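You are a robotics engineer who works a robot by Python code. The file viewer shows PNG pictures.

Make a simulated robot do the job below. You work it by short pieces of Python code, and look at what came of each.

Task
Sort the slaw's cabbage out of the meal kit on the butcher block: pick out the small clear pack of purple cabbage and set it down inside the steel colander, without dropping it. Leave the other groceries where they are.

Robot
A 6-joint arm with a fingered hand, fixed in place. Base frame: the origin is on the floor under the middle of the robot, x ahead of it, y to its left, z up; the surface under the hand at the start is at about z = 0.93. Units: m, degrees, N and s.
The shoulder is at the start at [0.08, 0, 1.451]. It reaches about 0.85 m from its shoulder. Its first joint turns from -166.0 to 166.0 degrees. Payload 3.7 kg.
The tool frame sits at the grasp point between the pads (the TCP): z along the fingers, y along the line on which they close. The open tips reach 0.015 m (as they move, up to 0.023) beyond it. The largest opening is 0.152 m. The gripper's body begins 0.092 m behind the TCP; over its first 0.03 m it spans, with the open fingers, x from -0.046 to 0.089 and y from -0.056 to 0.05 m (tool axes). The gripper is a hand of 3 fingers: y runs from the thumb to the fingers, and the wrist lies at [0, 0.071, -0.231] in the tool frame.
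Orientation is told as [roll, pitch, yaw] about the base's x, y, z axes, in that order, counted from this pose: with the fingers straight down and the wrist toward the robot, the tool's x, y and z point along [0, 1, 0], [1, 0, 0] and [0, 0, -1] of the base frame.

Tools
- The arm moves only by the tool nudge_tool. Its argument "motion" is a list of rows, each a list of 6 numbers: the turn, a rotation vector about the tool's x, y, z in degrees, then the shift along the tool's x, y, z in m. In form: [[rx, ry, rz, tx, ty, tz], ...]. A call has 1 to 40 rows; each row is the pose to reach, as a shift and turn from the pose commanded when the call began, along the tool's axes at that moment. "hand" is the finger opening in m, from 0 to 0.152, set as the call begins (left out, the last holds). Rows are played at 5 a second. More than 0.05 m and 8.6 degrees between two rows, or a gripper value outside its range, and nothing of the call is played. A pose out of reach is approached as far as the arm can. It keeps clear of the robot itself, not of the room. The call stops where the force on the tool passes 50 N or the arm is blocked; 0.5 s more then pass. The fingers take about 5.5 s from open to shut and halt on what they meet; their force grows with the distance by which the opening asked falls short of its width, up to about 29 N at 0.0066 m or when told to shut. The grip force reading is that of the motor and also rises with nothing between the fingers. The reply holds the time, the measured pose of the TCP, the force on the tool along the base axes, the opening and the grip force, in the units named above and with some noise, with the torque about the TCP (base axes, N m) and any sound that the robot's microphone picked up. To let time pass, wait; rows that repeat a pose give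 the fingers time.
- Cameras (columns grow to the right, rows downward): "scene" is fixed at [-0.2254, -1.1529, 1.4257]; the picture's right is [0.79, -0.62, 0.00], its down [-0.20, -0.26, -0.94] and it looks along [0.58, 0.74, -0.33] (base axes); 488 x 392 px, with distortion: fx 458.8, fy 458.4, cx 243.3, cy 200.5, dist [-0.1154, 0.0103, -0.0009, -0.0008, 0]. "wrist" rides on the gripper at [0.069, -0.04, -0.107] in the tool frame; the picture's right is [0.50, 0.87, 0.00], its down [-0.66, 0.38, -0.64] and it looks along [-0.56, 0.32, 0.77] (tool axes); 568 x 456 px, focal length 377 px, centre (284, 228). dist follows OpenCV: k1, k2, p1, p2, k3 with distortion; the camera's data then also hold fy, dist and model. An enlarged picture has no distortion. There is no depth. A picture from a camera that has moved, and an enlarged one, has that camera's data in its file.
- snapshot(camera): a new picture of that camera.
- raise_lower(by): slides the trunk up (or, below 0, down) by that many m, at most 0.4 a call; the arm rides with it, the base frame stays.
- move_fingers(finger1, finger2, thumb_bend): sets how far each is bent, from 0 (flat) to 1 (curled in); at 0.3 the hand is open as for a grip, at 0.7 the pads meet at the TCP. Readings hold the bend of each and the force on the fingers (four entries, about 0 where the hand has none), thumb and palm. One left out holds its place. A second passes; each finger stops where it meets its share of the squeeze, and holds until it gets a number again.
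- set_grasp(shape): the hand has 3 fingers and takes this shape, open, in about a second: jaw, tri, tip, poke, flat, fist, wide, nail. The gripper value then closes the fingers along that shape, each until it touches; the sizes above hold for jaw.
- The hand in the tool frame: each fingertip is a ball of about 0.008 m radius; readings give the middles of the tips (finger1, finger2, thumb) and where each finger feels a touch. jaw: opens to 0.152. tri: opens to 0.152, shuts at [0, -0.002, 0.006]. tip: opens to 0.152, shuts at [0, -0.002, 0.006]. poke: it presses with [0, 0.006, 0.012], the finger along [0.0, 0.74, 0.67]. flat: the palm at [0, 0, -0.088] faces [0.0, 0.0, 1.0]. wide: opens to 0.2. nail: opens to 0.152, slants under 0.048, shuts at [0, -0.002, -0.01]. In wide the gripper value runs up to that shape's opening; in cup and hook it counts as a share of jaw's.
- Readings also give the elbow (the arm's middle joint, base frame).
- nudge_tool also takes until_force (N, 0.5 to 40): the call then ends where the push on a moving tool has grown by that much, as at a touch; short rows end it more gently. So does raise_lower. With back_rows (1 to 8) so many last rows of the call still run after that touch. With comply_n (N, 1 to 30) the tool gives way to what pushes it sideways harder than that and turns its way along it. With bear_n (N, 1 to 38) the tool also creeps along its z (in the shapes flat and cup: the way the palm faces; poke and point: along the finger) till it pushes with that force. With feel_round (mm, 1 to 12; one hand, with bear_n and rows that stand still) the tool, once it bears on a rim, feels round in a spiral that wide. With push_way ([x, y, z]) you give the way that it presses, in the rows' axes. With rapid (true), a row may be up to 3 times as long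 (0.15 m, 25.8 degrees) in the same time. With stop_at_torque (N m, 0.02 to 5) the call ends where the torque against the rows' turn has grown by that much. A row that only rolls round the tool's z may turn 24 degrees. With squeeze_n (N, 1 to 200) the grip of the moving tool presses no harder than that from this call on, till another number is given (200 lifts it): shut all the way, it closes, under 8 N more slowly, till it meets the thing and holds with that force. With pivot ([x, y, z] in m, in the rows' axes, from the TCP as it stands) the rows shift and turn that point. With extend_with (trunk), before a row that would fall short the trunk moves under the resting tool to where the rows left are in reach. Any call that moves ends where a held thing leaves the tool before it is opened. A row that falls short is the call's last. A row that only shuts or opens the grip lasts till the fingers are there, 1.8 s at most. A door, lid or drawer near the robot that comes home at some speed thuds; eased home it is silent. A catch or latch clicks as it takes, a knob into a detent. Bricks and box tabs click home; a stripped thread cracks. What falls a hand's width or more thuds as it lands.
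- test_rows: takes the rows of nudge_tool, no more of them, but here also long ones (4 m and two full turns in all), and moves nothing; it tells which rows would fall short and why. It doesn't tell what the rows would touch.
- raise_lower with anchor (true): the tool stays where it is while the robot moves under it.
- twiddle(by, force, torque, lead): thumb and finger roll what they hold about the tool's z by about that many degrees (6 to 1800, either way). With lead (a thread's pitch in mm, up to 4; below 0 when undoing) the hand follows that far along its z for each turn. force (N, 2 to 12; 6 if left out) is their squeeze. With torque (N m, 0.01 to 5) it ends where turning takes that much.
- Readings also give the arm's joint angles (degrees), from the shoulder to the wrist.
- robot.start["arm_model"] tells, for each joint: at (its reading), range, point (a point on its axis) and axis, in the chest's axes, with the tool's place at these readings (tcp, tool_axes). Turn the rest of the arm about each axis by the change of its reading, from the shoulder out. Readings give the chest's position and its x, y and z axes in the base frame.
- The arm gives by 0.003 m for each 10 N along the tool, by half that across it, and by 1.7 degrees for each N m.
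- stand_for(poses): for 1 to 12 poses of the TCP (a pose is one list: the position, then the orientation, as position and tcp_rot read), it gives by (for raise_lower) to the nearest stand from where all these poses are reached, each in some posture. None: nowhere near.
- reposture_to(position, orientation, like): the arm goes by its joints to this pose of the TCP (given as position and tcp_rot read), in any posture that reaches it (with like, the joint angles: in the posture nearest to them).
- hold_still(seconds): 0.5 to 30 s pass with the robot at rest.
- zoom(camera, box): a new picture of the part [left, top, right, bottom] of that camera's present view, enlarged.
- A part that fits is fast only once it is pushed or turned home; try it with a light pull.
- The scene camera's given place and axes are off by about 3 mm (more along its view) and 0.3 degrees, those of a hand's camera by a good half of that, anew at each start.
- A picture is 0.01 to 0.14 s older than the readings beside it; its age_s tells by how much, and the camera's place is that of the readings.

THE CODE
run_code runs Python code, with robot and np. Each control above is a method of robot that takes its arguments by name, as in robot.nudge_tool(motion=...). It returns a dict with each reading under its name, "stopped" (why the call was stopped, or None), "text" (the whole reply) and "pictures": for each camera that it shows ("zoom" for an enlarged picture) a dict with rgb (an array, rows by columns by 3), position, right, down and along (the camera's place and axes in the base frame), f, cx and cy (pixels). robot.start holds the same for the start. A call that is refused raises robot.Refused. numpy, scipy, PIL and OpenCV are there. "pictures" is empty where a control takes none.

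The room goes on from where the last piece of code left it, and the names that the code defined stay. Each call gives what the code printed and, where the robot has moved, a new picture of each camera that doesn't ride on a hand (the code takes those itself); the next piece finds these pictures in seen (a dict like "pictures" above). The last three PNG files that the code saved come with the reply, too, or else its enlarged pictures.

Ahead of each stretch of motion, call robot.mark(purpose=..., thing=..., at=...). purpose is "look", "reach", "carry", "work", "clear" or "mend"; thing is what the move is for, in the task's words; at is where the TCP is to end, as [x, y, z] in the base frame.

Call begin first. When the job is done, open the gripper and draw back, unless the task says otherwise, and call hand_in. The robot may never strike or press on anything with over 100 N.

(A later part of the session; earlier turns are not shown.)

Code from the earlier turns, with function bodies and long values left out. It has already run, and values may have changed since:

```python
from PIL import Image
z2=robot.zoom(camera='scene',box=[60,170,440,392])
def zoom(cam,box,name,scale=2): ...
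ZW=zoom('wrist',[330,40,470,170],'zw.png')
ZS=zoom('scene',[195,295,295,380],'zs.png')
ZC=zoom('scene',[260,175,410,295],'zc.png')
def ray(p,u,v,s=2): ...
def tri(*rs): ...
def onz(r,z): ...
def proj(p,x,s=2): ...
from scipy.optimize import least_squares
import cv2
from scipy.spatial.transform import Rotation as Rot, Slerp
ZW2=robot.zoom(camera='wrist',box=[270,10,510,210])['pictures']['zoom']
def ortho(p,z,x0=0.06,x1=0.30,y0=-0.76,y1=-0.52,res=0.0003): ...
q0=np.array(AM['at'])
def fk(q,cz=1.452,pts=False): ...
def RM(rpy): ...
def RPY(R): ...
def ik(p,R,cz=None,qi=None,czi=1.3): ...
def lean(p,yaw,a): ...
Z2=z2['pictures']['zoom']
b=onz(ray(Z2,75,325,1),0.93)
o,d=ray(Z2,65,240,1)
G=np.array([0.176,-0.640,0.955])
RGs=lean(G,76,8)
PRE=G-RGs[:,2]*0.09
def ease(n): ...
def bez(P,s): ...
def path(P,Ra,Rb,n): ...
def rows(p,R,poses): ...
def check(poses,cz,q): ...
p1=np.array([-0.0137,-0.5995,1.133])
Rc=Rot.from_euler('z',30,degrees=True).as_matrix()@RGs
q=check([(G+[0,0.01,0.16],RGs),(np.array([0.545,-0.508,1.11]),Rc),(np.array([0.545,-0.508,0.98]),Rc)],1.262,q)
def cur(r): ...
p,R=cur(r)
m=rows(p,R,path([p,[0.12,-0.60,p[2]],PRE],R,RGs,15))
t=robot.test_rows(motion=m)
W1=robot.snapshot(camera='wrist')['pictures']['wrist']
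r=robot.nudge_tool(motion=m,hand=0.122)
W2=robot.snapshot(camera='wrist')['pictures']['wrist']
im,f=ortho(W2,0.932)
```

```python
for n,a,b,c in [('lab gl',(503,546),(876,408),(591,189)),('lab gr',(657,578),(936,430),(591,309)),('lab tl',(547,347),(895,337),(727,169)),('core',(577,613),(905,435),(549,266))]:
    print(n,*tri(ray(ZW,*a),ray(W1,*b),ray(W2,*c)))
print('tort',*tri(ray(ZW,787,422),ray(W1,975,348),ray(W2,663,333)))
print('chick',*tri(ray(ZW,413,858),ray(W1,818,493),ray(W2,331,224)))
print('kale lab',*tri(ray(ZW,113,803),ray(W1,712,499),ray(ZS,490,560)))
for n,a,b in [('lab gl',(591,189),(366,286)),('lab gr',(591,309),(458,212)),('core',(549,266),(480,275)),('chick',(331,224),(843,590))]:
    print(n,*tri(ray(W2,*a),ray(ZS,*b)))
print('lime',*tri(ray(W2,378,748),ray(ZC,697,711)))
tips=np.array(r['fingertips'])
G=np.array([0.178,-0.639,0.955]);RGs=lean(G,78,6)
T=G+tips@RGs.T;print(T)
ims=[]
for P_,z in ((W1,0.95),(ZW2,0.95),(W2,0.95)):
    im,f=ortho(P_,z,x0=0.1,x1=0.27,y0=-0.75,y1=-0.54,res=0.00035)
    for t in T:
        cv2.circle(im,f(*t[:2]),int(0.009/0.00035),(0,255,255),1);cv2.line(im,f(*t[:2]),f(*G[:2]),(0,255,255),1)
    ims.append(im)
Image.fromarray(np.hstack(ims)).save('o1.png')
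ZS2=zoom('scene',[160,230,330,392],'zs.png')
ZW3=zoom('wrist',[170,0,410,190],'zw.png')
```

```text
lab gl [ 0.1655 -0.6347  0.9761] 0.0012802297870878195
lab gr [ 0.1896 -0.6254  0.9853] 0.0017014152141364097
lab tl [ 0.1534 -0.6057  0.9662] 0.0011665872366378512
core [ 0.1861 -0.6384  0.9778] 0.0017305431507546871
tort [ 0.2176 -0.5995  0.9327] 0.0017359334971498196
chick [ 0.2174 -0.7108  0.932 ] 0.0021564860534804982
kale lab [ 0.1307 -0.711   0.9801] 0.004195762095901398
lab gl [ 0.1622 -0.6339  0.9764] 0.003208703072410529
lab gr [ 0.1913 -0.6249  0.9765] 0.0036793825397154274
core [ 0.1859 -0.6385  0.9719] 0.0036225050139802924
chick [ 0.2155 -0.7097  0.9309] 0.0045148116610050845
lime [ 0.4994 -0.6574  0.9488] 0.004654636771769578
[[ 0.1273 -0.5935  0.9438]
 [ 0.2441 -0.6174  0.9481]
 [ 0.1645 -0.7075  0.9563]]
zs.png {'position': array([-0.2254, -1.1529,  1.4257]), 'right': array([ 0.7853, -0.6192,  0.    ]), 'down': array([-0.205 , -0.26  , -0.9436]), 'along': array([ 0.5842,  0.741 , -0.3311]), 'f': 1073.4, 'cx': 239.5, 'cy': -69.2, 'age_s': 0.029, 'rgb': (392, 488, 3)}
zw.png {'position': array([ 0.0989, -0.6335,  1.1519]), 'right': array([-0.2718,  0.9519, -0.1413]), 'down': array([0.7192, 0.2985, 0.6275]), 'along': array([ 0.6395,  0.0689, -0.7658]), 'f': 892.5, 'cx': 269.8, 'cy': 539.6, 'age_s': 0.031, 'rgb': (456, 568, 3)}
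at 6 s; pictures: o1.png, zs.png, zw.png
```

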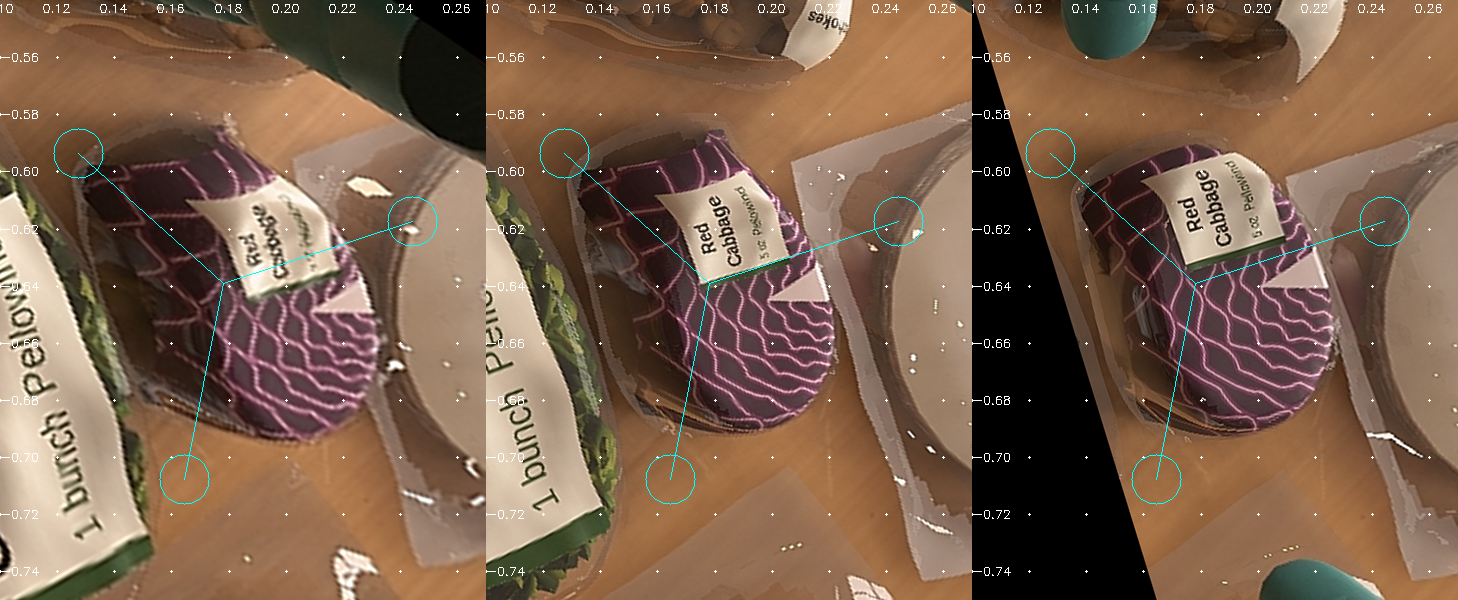

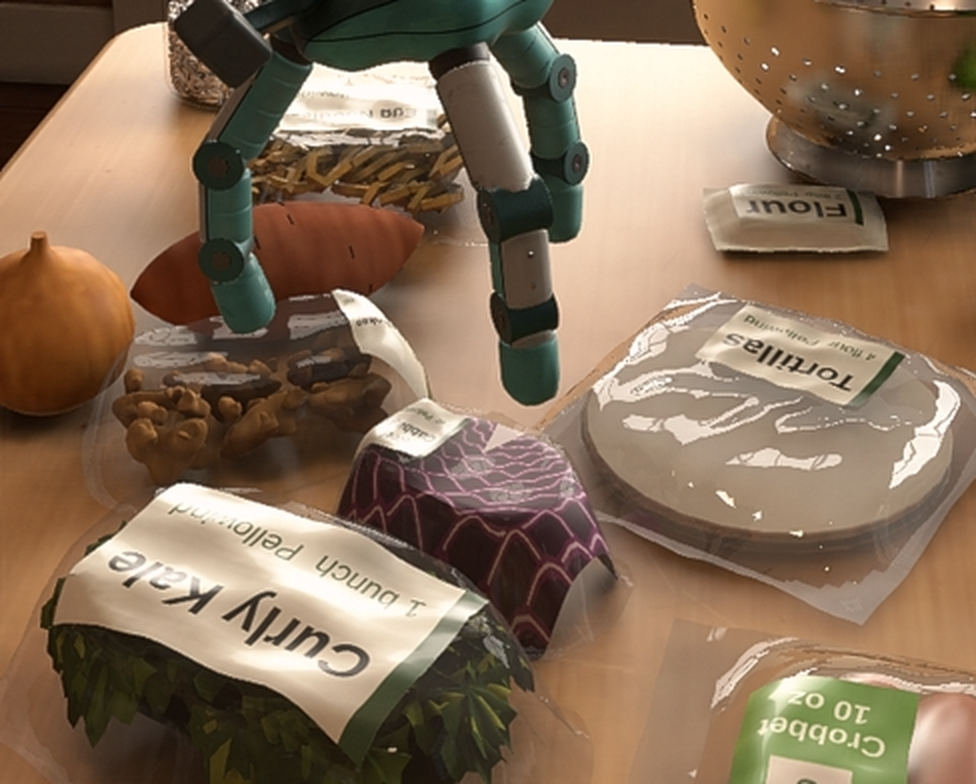

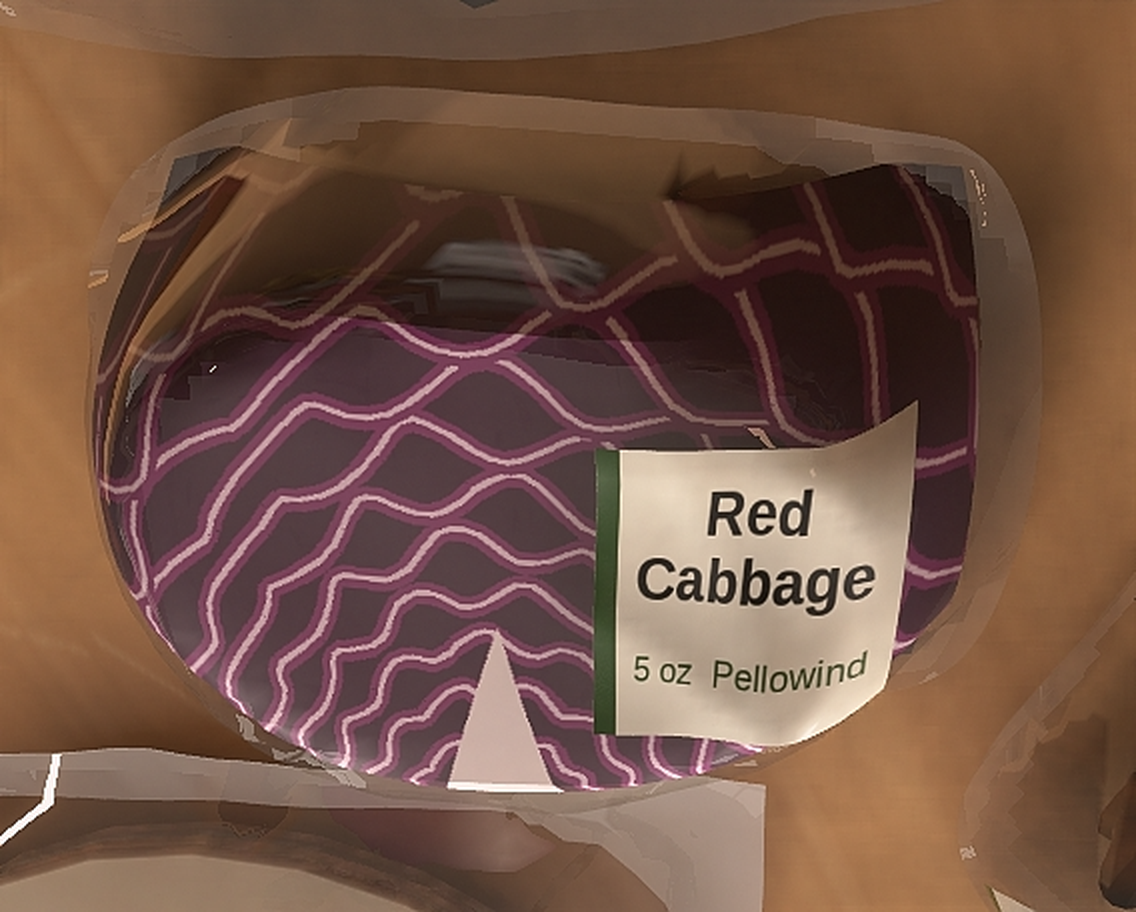

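```python
G=np.array([0.177,-0.640,0.954]);RGs=lean(G,76,4.5)
p,R=cur(r)
m=rows(p,R,path([p,G+[0,0,0.05],G],R,RGs,12))
t=robot.test_rows(motion=m);print(t['text'])
assert 'every row is in reach' in t['text']
robot.mark(purpose='reach',thing='pack of purple cabbage',at=[float(x) for x in G])
r=robot.nudge_tool(motion=m,hand=0.112,until_force=3);print(r['stopped'],r['text'])
W3=robot.snapshot(camera='wrist')['pictures']['wrist'];Image.fromarray(W3['rgb']).resize((1136,912),Image.LANCZOS).save('w3.png')
ZS2=zoom('scene',[160,230,330,392],'zs.png')
```

```text
every row is in reach
fingertips at the last pose, as now bent (base frame): [[0.126, -0.592, 0.943], [0.243, -0.621, 0.946], [0.159, -0.708, 0.952]]
None clock: 10.3
position: [0.174, -0.6417, 0.9557]
tcp_rot: [-1.5, 4.0, 75.9]
force: [-1.0, -1.1, 1.6]
ft_torque: [0.03, -0.05, -0.03]
opening: 0.1105
finger_force: 0.1
shape: jaw
bend: [0.41, 0.41, 0.41]
finger forces: [0.0, 0.1, 0.0, 0.1, 0.0, 0.0]
fingertips: [[0.0567, 0.0316, 0.0062], [-0.0553, 0.0317, 0.0055], [-0.0004, -0.0648, 0.0057]]
joint angles: [78.8, 58.7, 0.0, 52.5, -17.2, -70.6, -154.4]
elbow: [0.1411, -0.3037, 1.1175]
joints allow a turn about the tool's z of: [40.0, -10.0]
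trunk travel left (down, up): [-0.627, 0.213]
chest position: [0.0, -0.0, 1.2666]
chest axes: [[1.0, -0.0001, 0.0002], [0.0001, 1.0, 0.0], [-0.0002, 0.0, 1.0]]
zs.png {'position': array([-0.2254, -1.1529,  1.4257]), 'right': array([ 0.7853, -0.6192,  0.    ]), 'down': array([-0.205 , -0.26  , -0.9436]), 'along': array([ 0.5842,  0.741 , -0.3311]), 'f': 1073.4, 'cx': 239.5, 'cy': -69.2, 'age_s': 0.047, 'rgb': (392, 488, 3)}
at 10 s; pictures: scene, w3.png, zs.png
```

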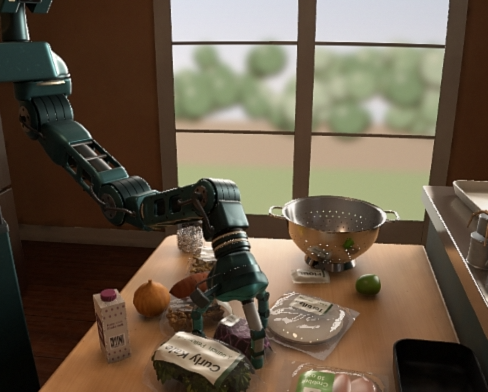

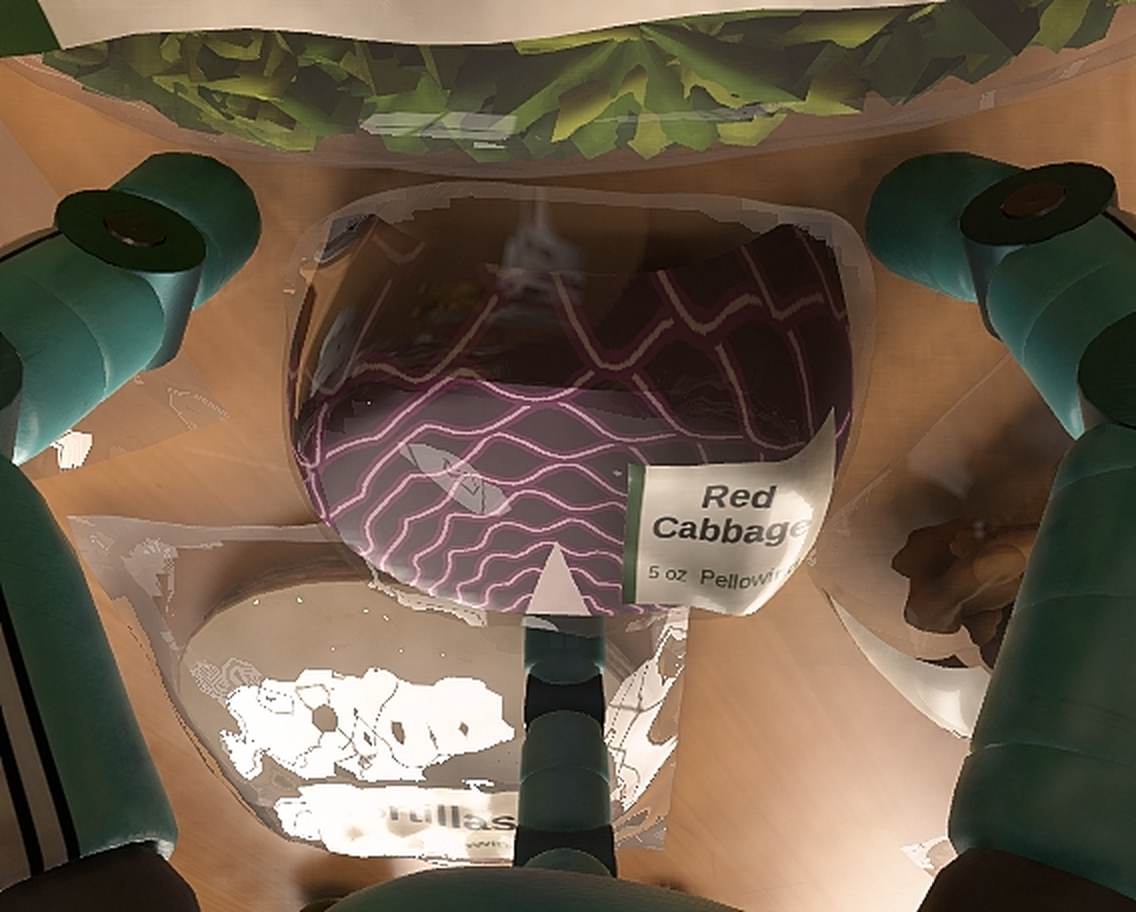

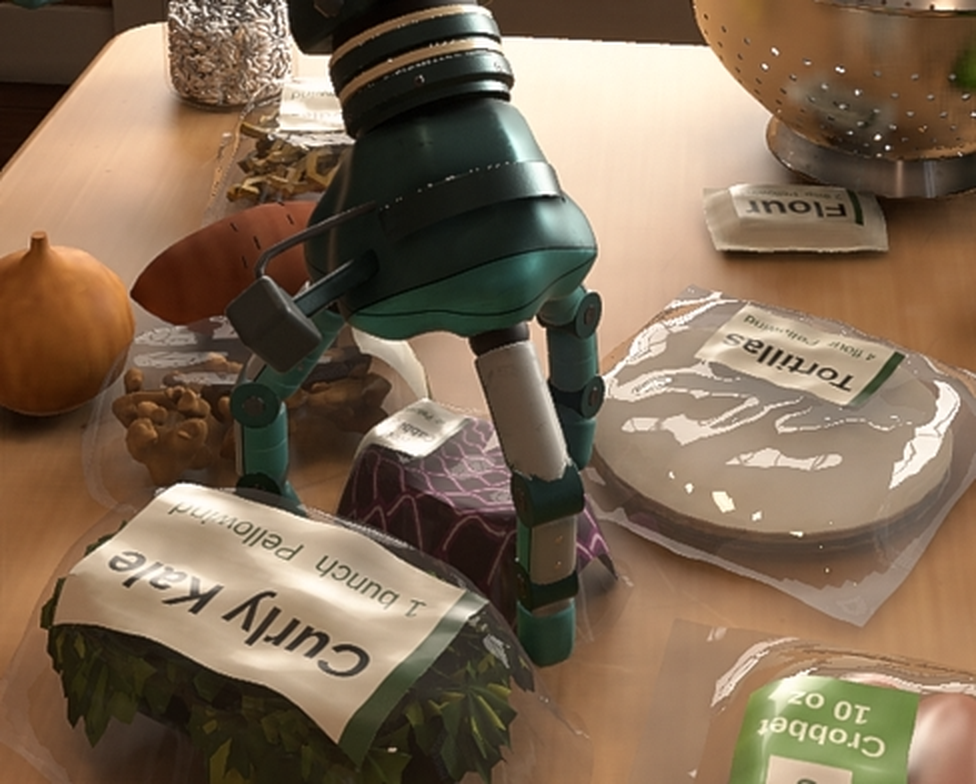

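```python
r=robot.nudge_tool(motion=[[0]*6],hand=0.0,squeeze_n=12);print(r['stopped'],r['text'])
W4=robot.snapshot(camera='wrist')['pictures']['wrist'];Image.fromarray(W4['rgb']).resize((1136,912),Image.LANCZOS).save('w4.png')
ZS2=zoom('scene',[160,230,330,392],'zs.png')
```

```text
None clock: 13.2
position: [0.1766, -0.6409, 0.9539]
tcp_rot: [-1.4, 3.9, 75.9]
force: [-0.3, -0.3, 0.2]
mean force: [-0.38, 0.28, 0.39]
ft_torque: [0.02, 0.02, 0.02]
opening: 0.0642
finger_force: 12.2
shape: jaw
bend: [0.54, 0.55, 0.53]
finger forces: [0.1, 0.1, 0.0, 0.1, 0.1, 0.0]
fingertips: [[0.0344, 0.0193, 0.0058], [-0.0328, 0.0184, 0.0054], [-0.0005, -0.04, 0.0053]]
joint angles: [78.7, 58.5, 0.0, 52.5, -17.3, -70.5, -154.4]
elbow: [0.1413, -0.3059, 1.119]
joints allow a turn about the tool's z of: [40.0, -10.0]
trunk travel left (down, up): [-0.627, 0.213]
chest position: [0.0003, -0.0004, 1.2666]
chest axes: [[1.0, 0.0, 0.0], [0.0, 1.0, 0.0004], [0.0, -0.0004, 1.0]]
zs.png {'position': array([-0.2254, -1.1529,  1.4257]), 'right': array([ 0.7853, -0.6192,  0.    ]), 'down': array([-0.205 , -0.26  , -0.9436]), 'along': array([ 0.5842,  0.741 , -0.3311]), 'f': 1073.4, 'cx': 239.5, 'cy': -69.2, 'age_s': 0.045, 'rgb': (392, 488, 3)}
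at 13 s; pictures: scene, w4.png, zs.png
```

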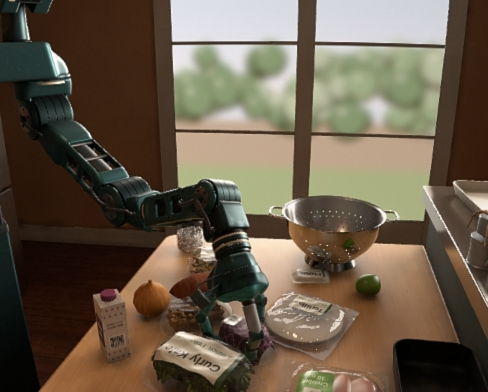

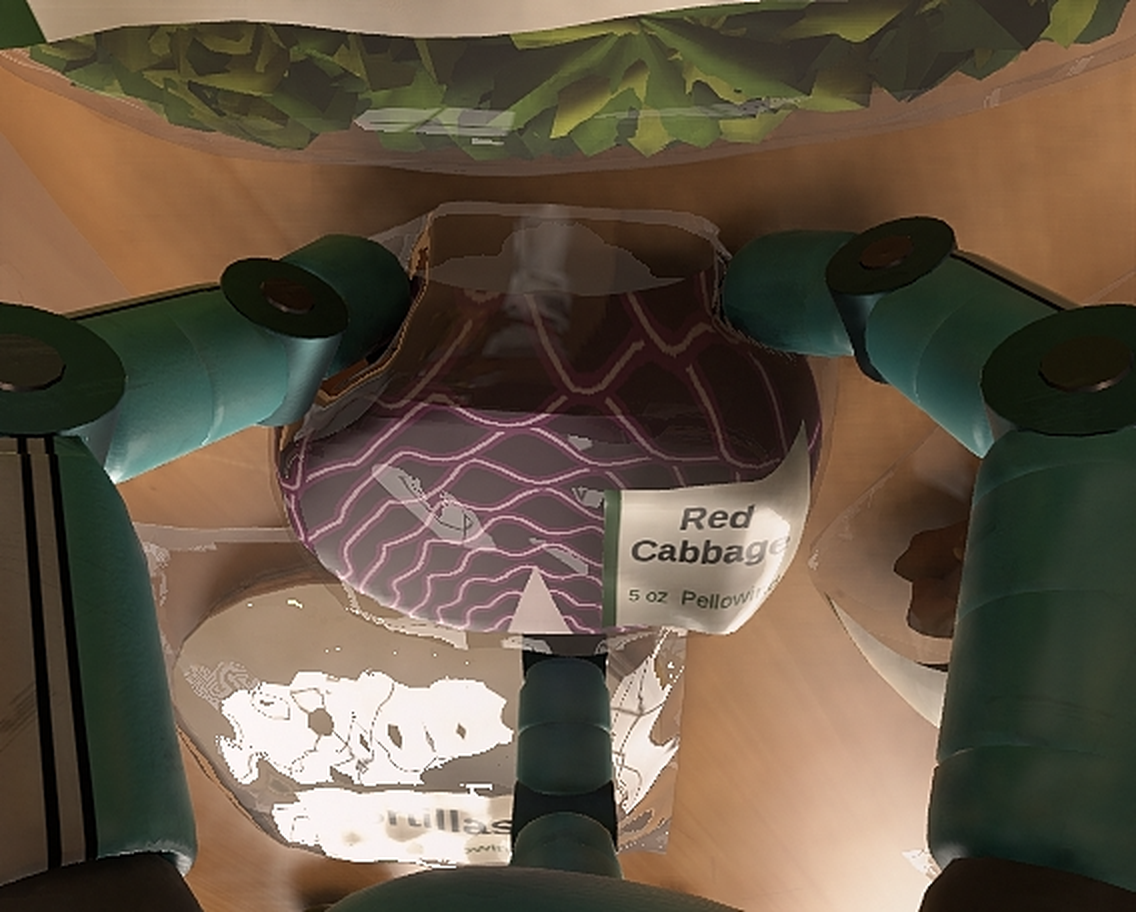

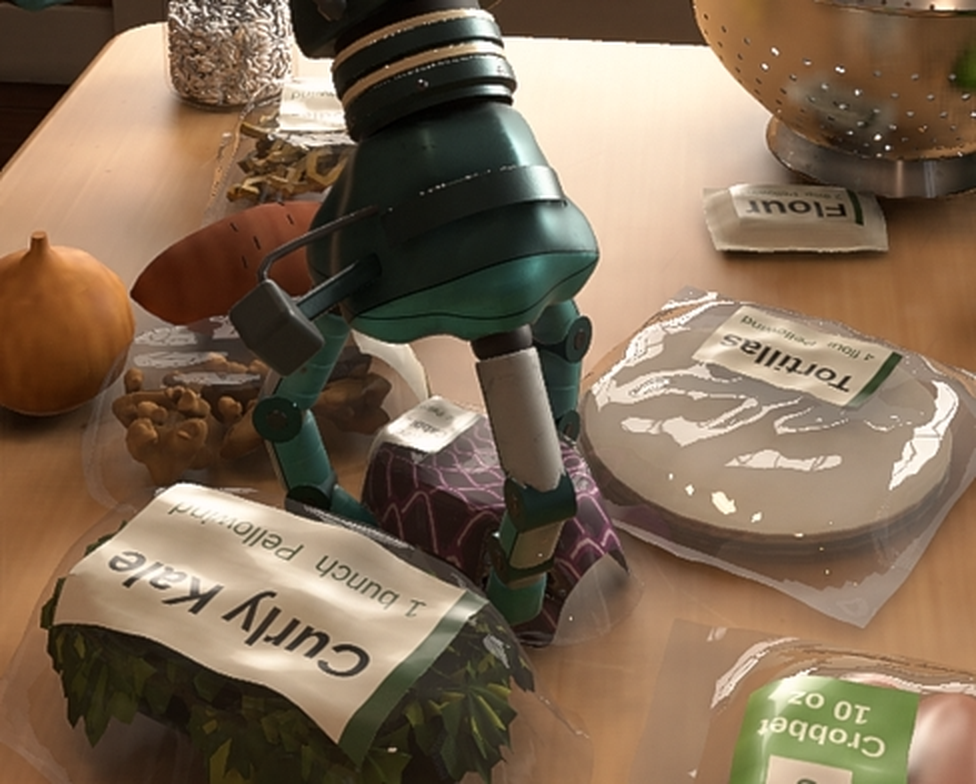

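```python
C=np.array([0.548,-0.508,0.98])
robot.mark(purpose='carry',thing='pack of purple cabbage into the steel colander',at=[float(x) for x in C])
p,R=cur(r);PG,RGm=p.copy(),R.copy()
m=rows(p,R,path([p,p+[0.002,0.001,0.04]],R,R,6))
r=robot.nudge_tool(motion=m);print(r['stopped'],r['text'])
W5=robot.snapshot(camera='wrist')['pictures']['wrist'];Image.fromarray(W5['rgb']).resize((1136,912),Image.LANCZOS).save('w5.png')
ZS2=zoom('scene',[160,230,330,392],'zs.png')
```

```text
None clock: 14.9
position: [0.1784, -0.6398, 0.9932]
tcp_rot: [-1.4, 4.0, 75.9]
force: [-0.2, 0.2, -0.9]
ft_torque: [0.02, -0.03, 0.0]
opening: 0.0549
finger_force: 12.0
shape: jaw
bend: [0.56, 0.56, 0.56]
finger forces: [0.0, 0.0, 0.0, 0.0, 0.1, 0.0]
fingertips: [[0.0308, 0.0174, 0.0053], [-0.031, 0.0179, 0.0058], [0.0002, -0.0328, 0.0055]]
joint angles: [78.5, 61.3, 0.0, 55.4, -16.9, -75.8, -155.9]
elbow: [0.1429, -0.3108, 1.1295]
joints allow a turn about the tool's z of: [40.0, -10.0]
trunk travel left (down, up): [-0.627, 0.213]
chest position: [0.0002, -0.0004, 1.2666]
chest axes: [[1.0, 0.0, 0.0], [0.0, 1.0, 0.0004], [0.0, -0.0004, 1.0]]
zs.png {'position': array([-0.2254, -1.1529,  1.4257]), 'right': array([ 0.7853, -0.6192,  0.    ]), 'down': array([-0.205 , -0.26  , -0.9436]), 'along': array([ 0.5842,  0.741 , -0.3311]), 'f': 1073.4, 'cx': 239.5, 'cy': -69.2, 'age_s': 0.045, 'rgb': (392, 488, 3)}
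at 15 s; pictures: scene, w5.png, zs.png
```

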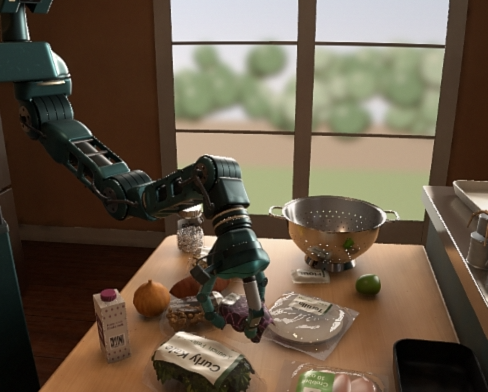

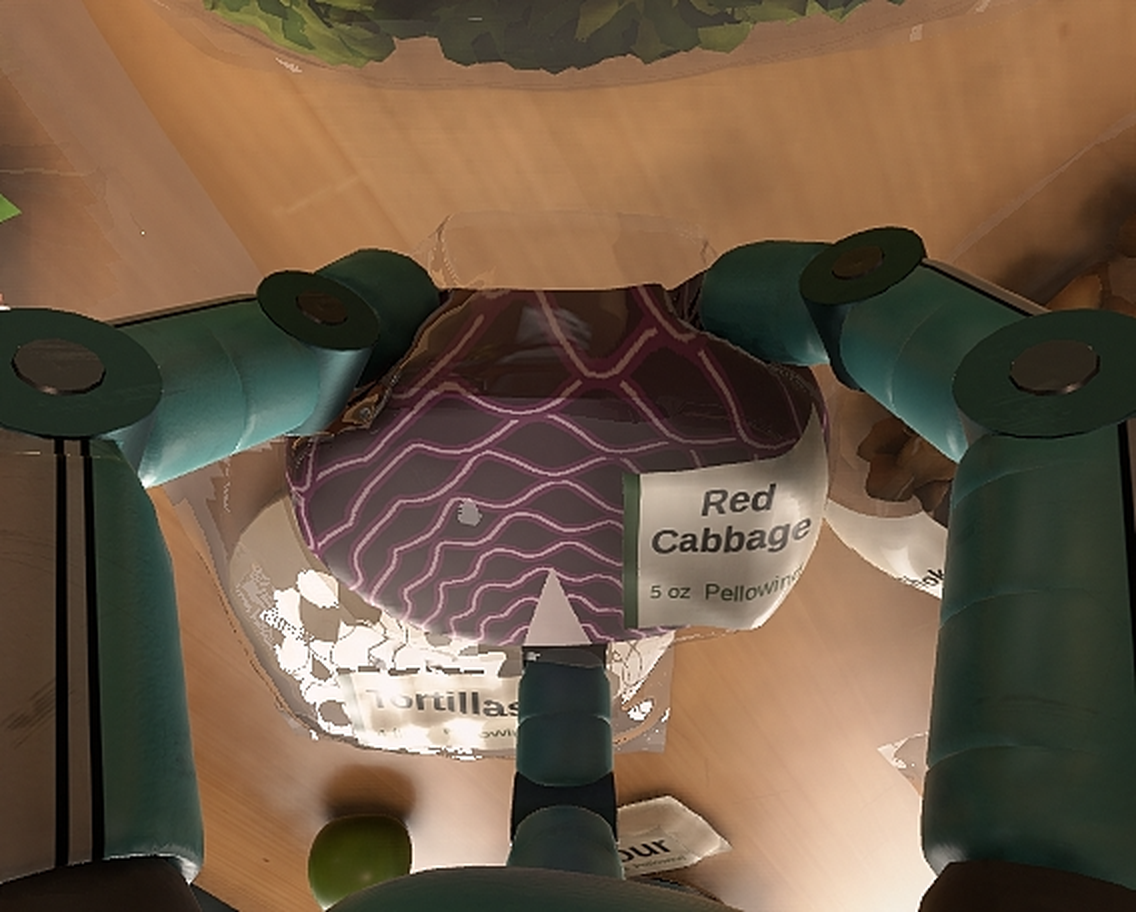

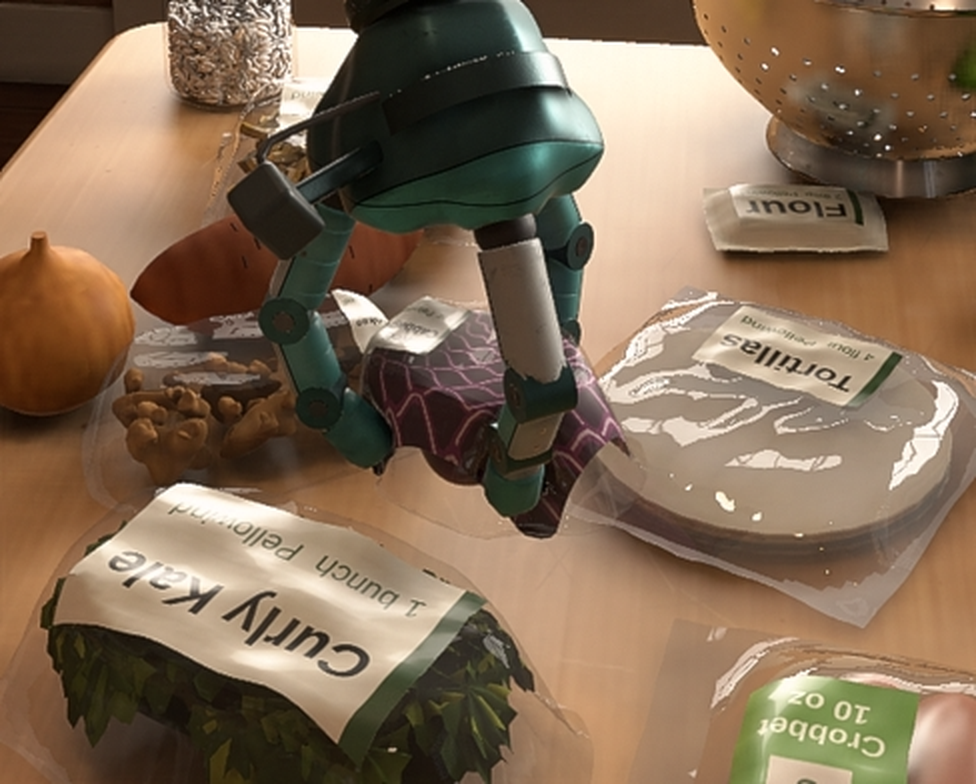

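```python
cc=np.array([0.5466,-0.5088])
sil=[(165,290),(178,350),(200,410),(240,470),(295,515),(350,550),(450,572),(778,335),(762,400),(720,460),(670,510),(610,545),(550,567)]
for z in np.arange(0.94,1.051,0.01):
    print(round(z,3),round(min(np.linalg.norm(onz(ray(ZC,*a),z)[:2]-cc) for a in sil),4))
print('foot from wrist',[(onz(ray(W2,*a),0.931)[:2],np.linalg.norm(onz(ray(W2,*a),0.931)[:2]-cc).round(4)) for a in [(615,778),(650,783),(690,800),(714,825)]])
p,R=cur(r)
A=np.array([0.547,-0.507,1.10]);RC=lean(A,110,9)
ps=path([p,p+[0.005,0.005,0.14],[0.36,-0.57,1.15],[0.535,-0.512,1.14],A],R,RC,24)
q=check(ps+[(np.array([0.547,-0.507,0.975]),RC)],1.2666,r['joint angles'])
print([ (round(np.linalg.norm(a[:2]-cc),3),round(a[2],3)) for a,_ in ps])
m=rows(p,R,ps);print(robot.test_rows(motion=m+rows(p,R,[(np.array([0.547,-0.507,0.97]),RC)]))['text'])
```

```text
0.94 0.0414
0.95 0.0613
0.96 0.0722
0.97 0.0835
0.98 0.0931
0.99 0.0964
1.0 0.1036
1.01 0.1037
1.02 0.1091
1.03 0.1086
1.04 0.1121
1.05 0.1209
foot from wrist [(array([ 0.5038, -0.5225]), np.float64(0.0449)), (array([ 0.4985, -0.503 ]), np.float64(0.0485)), (array([ 0.5046, -0.4761]), np.float64(0.0533)), (array([ 0.525 , -0.4526]), np.float64(0.0602))]
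[ 0.1785 -0.6397  0.996 ] [-1.4  4.  76.1] [  78.   61.    0.   56.  -17.  -76. -156.] 0.0
[ 0.1792 -0.6393  1.0039] [-1.5  4.1 76.6] [  78.   62.    0.   57.  -16.  -77. -157.] 0.0
[ 0.1811 -0.6383  1.0159] [-1.5  4.2 77.4] [  78.   62.    0.   58.  -16.  -79. -158.] 0.0
[ 0.1852 -0.6365  1.0308] [-1.6  4.3 78.4] [  78.   63.    0.   59.  -15.  -81. -159.] 0.0
[ 0.1926 -0.6334  1.0472] [-1.8  4.4 79.7] [  77.   64.    0.   61.  -15.  -83. -160.] 0.0
[ 0.204  -0.6289  1.0641] [-1.9  4.6 81.2] [  76.   65.    0.   62.  -14.  -85. -161.] 0.0
[ 0.22   -0.6228  1.0803] [-2.   4.8 82.9] [  75.   67.    0.   63.  -14.  -87. -162.] 0.0
[ 0.2408 -0.615   1.095 ] [-2.2  5.  84.7] [  73.   68.    0.   64.  -14.  -89. -162.] 0.0
[ 0.266  -0.6058  1.1076] [-2.3  5.2 86.6] [  70.   69.    0.   65.  -14.  -90. -162.] 0.0
[ 0.295  -0.5953  1.1178] [-2.5  5.5 88.6] [  68.   70.    0.   65.  -15.  -91. -162.] 0.0
[ 0.3267 -0.5839  1.1254] [-2.6  5.7 90.7] [  64.   71.    0.   65.  -16.  -92. -161.] 0.0
[ 0.3599 -0.5721  1.1304] [-2.8  6.  92.8] [  61.   72.    0.   63.  -17.  -91. -160.] 0.0
[ 0.3932 -0.5604  1.133 ] [-2.9  6.3 94.9] [  58.   73.    0.   61.  -17.  -90. -159.] 0.0
[ 0.4252 -0.5493  1.1334] [-3.   6.5 97. ] [  55.   74.    0.   58.  -18.  -88. -157.] 0.0
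[ 0.4545 -0.5391  1.132 ] [-3.1  6.8 99. ] [  52.   75.    0.   55.  -19.  -86. -156.] 0.0
[ 0.4801 -0.5302  1.1292] [ -3.2   7.1 101. ] [  50.   76.    0.   51.  -19.  -83. -155.] 0.0
[ 0.5014 -0.5229  1.1252] [ -3.3   7.3 102.8] [  48.   77.    0.   47.  -19.  -81. -154.] 0.0
[ 0.5181 -0.5172  1.1206] [ -3.3   7.6 104.4] [  47.   78.    0.   44.  -19.  -78. -154.] 0.0
[ 0.5302 -0.513   1.1157] [ -3.4   7.8 105.9] [  46.   78.    0.   42.  -19.  -76. -153.] 0.0
[ 0.5383 -0.5102  1.1109] [ -3.4   7.9 107.2] [  45.   78.    0.   41.  -18.  -74. -154.] 0.0
[ 0.5432 -0.5084  1.1065] [ -3.5   8.1 108.3] [  45.   78.    0.   40.  -18.  -73. -154.] 0.0
[ 0.5457 -0.5075  1.1031] [ -3.5   8.2 109.1] [  45.   78.    0.   40.  -18.  -73. -154.] 0.0
[ 0.5467 -0.5071  1.1008] [ -3.5   8.3 109.6] [  45.   77.    0.   40.  -17.  -72. -155.] 0.0
[ 0.547 -0.507  1.1  ] [ -3.5   8.3 109.7] [  45.   77.    0.   41.  -17.  -72. -155.] 0.0
[ 0.547 -0.507  0.975] [ -3.5   8.3 109.7] [  45.   66.    0.   38.  -19.  -60. -150.] 0.0
[(np.float64(0.391), np.float64(0.996)), (np.float64(0.39), np.float64(1.004)), (np.float64(0.388), np.float64(1.016)), (np.float64(0.383), np.float64(1.031)), (np.float64(0.375), np.float64(1.047)), (np.float64(0.363), np.float64(1.064)), (np.float64(0.346), np.float64(1.08)), (np.float64(0.324), np.float64(1.095)), (np.float64(0.297), np.float64(1.108)), (np.float64(0.266), np.float64(1.118)), (np.float64(0.232), np.float64(1.125)), (np.float64(0.197), np.float64(1.13)), (np.float64(0.162), np.float64(1.133)), (np.float64(0.128), np.float64(1.133)), (np.float64(0.097), np.float64(1.132)), (np.float64(0.07), np.float64(1.129)), (np.float64(0.047), np.float64(1.125)), (np.float64(0.03), np.float64(1.121)), (np.float64(0.017), np.float64(1.116)), (np.float64(0.008),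 np.float64(1.111)), (np.float64(0.003), np.float64(1.107)), (np.float64(0.002), np.float64(1.103)), (np.float64(0.002), np.float64(1.101)), (np.float64(0.002), np.float64(1.1))]
every row is in reach
fingertips at the last pose, as now bent (base frame): [[0.512, -0.5, 0.961], [0.57, -0.478, 0.964], [0.558, -0.536, 0.97]]
at 15 s; pictures: scene
```

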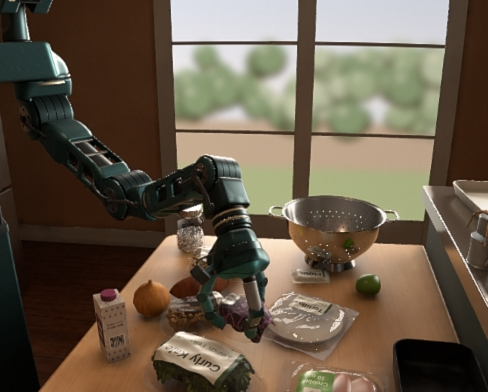

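```python
A=np.array([0.554,-0.502,1.10]);RC=lean(A,110,9)
ps=path([p,p+[0.005,0.005,0.14],[0.36,-0.57,1.145],[0.542,-0.507,1.14],A],R,RC,24)
m=rows(p,R,ps);t=robot.test_rows(motion=m)['text'];assert 'every row is in reach' in t
r=robot.nudge_tool(motion=m);print(r['stopped'],r['text'])
W6=robot.snapshot(camera='wrist')['pictures']['wrist'];Image.fromarray(W6['rgb']).resize((1136,912),Image.LANCZOS).save('w6.png')
ZC2=zoom('scene',[245,130,425,290],'zc.png')
```

```text
None clock: 20.2
position: [0.5542, -0.4992, 1.1003]
tcp_rot: [-3.7, 8.1, 109.6]
force: [0.2, -0.6, -1.6]
ft_torque: [0.0, -0.01, -0.02]
opening: 0.052
finger_force: 12.2
shape: jaw
bend: [0.57, 0.56, 0.57]
finger forces: [0.0, 0.0, 0.0, 0.0, 0.0, 0.0]
fingertips: [[0.0294, 0.0169, 0.0057], [-0.0296, 0.0174, 0.0057], [0.0001, -0.031, 0.0045]]
joint angles: [43.8, 77.9, 0.0, 39.7, -17.6, -72.4, -154.0]
elbow: [0.3265, -0.2378, 1.2272]
joints allow a turn about the tool's z of: [20.0, -10.0]
trunk travel left (down, up): [-0.627, 0.213]
chest position: [0.0005, -0.0003, 1.2666]
chest axes: [[1.0, 0.0, -0.0003], [0.0, 1.0, 0.0003], [0.0003, -0.0003, 1.0]]
zc.png {'position': array([-0.2254, -1.1529,  1.4257]), 'right': array([ 0.7853, -0.6192,  0.    ]), 'down': array([-0.205 , -0.26  , -0.9436]), 'along': array([ 0.5842,  0.741 , -0.3311]), 'f': 1096.4, 'cx': 19.2, 'cy': 172.0, 'age_s': 0.028, 'rgb': (392, 488, 3)}
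at 21 s; pictures: scene, w6.png, zc.png
```

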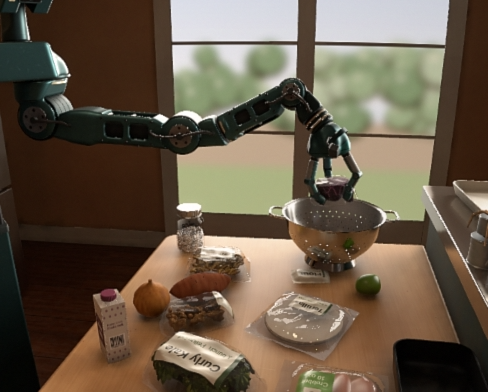

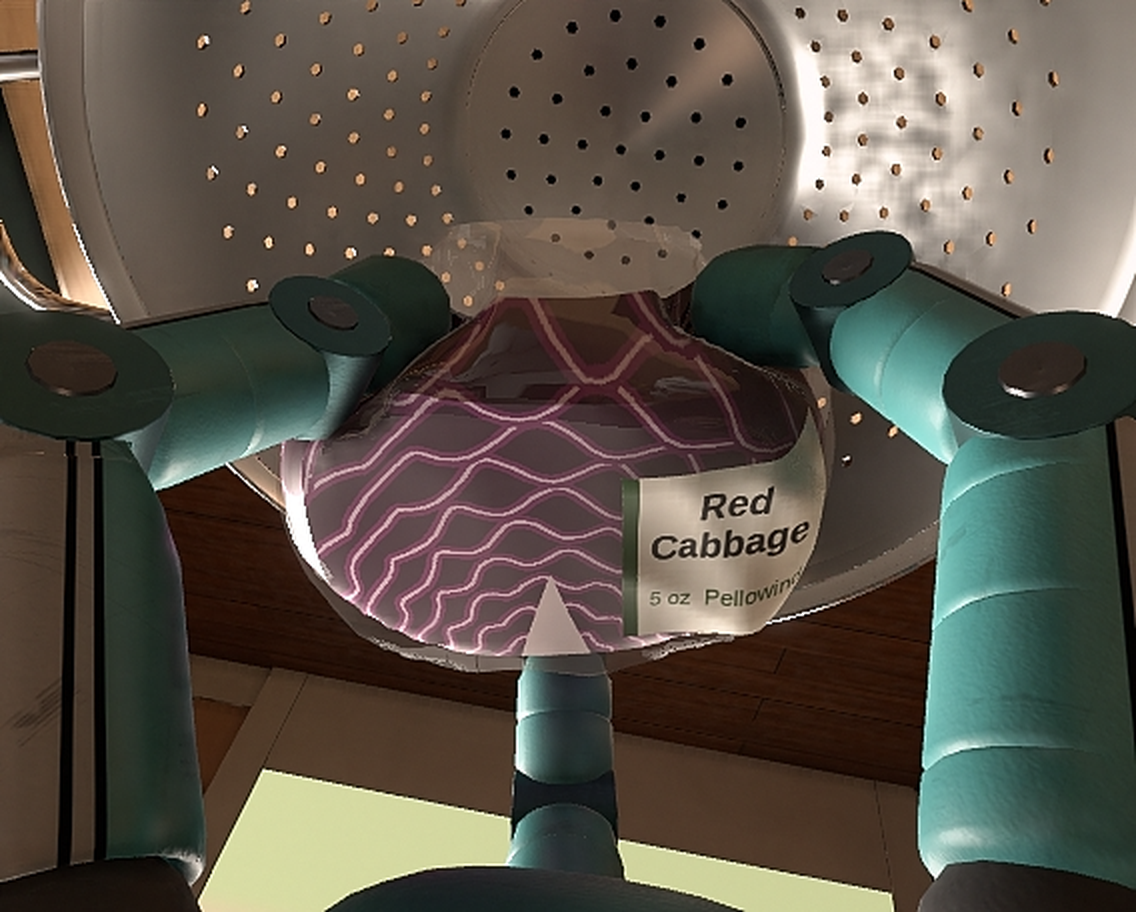

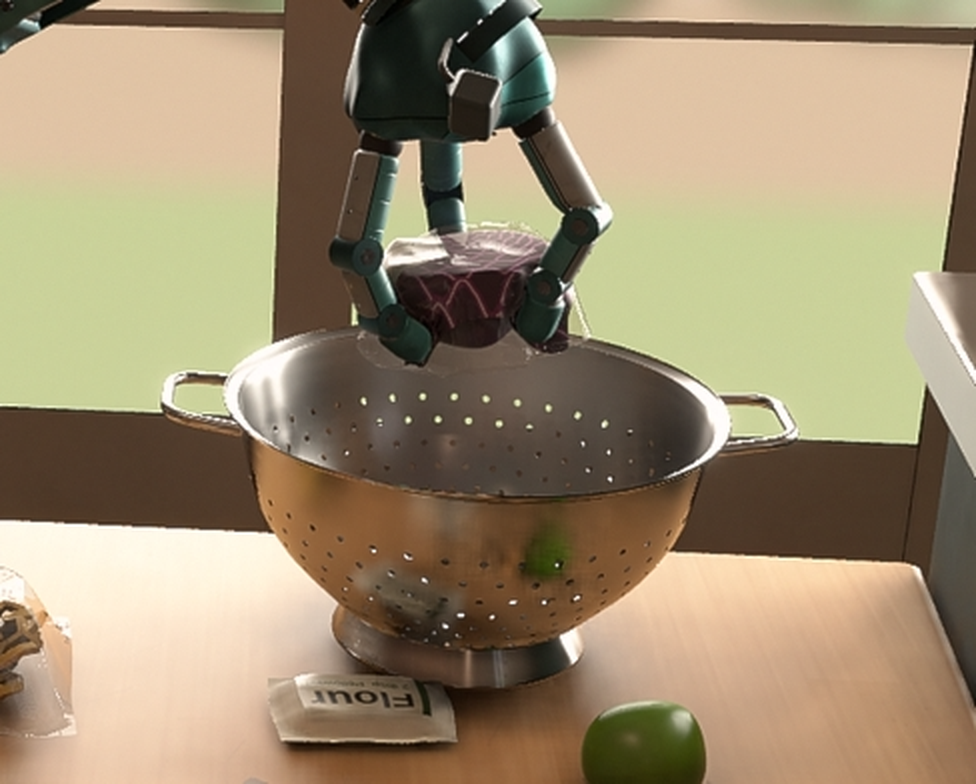

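```python
rimw=[(37,10),(40,100),(58,190),(85,265),(108,310),(235,470),(780,625),(860,595),(935,558),(1128,305)]
botw=[(621,150)]
for z in (1.04,1.045,1.05,1.055,1.06):
    P=np.array([onz(ray(W6,*a),z)[:2] for a in rimw])
    s=least_squares(lambda q:np.linalg.norm(P-q[:2],axis=1)-q[2],[*P.mean(0),0.1]);print('rim',z,s.x,np.abs(s.fun).max())
for z in (0.94,0.945,0.95,0.955):
    c=onz(ray(W6,621,150),z);print(c,[np.linalg.norm(onz(ray(W6,*a),z)-c).round(4) for a in [(785,105),(755,20),(470,55),(495,10),(760,215)]])
```

```text
rim 1.04 [ 0.5708 -0.4969  0.1302] 0.0035183181437085376
rim 1.045 [ 0.5684 -0.4985  0.1263] 0.0034134814811455916
rim 1.05 [ 0.5661 -0.5     0.1224] 0.003308644821159376
rim 1.055 [ 0.5637 -0.5016  0.1186] 0.00320380816102539
rim 1.06 [ 0.5613 -0.5031  0.1147] 0.003098971502081549
[ 0.5619 -0.5012  0.94  ] [np.float64(0.0549), np.float64(0.0562), np.float64(0.0583), np.float64(0.0586), np.float64(0.054)]
[ 0.5605 -0.5021  0.945 ] [np.float64(0.0539), np.float64(0.0551), np.float64(0.0572), np.float64(0.0575), np.float64(0.0529)]
[ 0.5592 -0.503   0.95  ] [np.float64(0.0528), np.float64(0.0541), np.float64(0.0561), np.float64(0.0564), np.float64(0.0519)]
[ 0.5579 -0.5039  0.955 ] [np.float64(0.0518), np.float64(0.053), np.float64(0.055), np.float64(0.0553), np.float64(0.0509)]
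at 21 s; pictures: none, as the robot has not moved
```

```python
C=np.array([0.558,-0.503,0.966]);RC2=lean(C,112,8)
robot.mark(purpose='carry',thing='pack of purple cabbage into the steel colander',at=[0.558,-0.503,0.971])
p,R=cur(r)
B=np.array([C[0],C[1],0.995])
m=rows(p,R,path([p,B],R,RC2,9))
t=robot.test_rows(motion=m+rows(p,R,[(C,RC2)]))['text'];print(t);assert 'every row is in reach' in t
r=robot.nudge_tool(motion=m);print(r['stopped'],r['position'],r['force'],r['opening'])
assert r['stopped'] is None
p,R=cur(r)
m=rows(p,R,[(p+(C-p)*s,R) for s in np.arange(1,10)/9])
r=robot.nudge_tool(motion=m,until_force=2.0);print(r['stopped'],r['text'])
W7=robot.snapshot(camera='wrist')['pictures']['wrist'];Image.fromarray(W7['rgb']).resize((1136,912),Image.LANCZOS).save('w7.png')
ZC2=zoom('scene',[245,130,425,290],'zc.png')
```

```text
every row is in reach
fingertips at the last pose, as now bent (base frame): [[0.525, -0.5, 0.957], [0.579, -0.478, 0.96], [0.569, -0.533, 0.965]]
None [0.5572, -0.5058, 0.9948] [-0.2, -0.4, -1.4] 0.052
stopped in row 8: the force on the tool changed by as much as was asked; the commanded pose now lies on the row's line, as far along as the tool got clock: 25.2
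position: [0.5568, -0.5019, 0.9771]
tcp_rot: [-3.1, 7.8, 112.3]
force: [0.3, -0.9, 0.0]
ft_torque: [0.03, 0.06, 0.01]
opening: 0.0512
finger_force: 11.9
shape: jaw
bend: [0.57, 0.56, 0.57]
finger forces: [0.0, 0.0, 0.0, 0.0, 0.0, 0.0]
fingertips: [[0.0295, 0.0155, 0.0049], [-0.0296, 0.0174, 0.0057], [0.0001, -0.031, 0.0045]]
joint angles: [44.0, 69.0, 0.0, 33.1, -18.0, -57.5, -151.9]
elbow: [0.3171, -0.2295, 1.1786]
joints allow a turn about the tool's z of: [10.0, -10.0]
trunk travel left (down, up): [-0.626, 0.214]
chest position: [0.0004, -0.0003, 1.2666]
chest axes: [[1.0, 0.0, -0.0002], [0.0, 1.0, 0.0003], [0.0002, -0.0003, 1.0]]
stopped in row 8: the force on the tool changed by as much as was asked; the commanded pose now lies on the row's line, as far along as the tool got
zc.png {'position': array([-0.2254, -1.1529,  1.4257]), 'right': array([ 0.7853, -0.6192,  0.    ]), 'down': array([-0.205 , -0.26  , -0.9436]), 'along': array([ 0.5842,  0.741 , -0.3311]), 'f': 1096.4, 'cx': 19.2, 'cy': 172.0, 'age_s': 0.019, 'rgb': (392, 488, 3)}
at 26 s; pictures: scene, w7.png, zc.png
```

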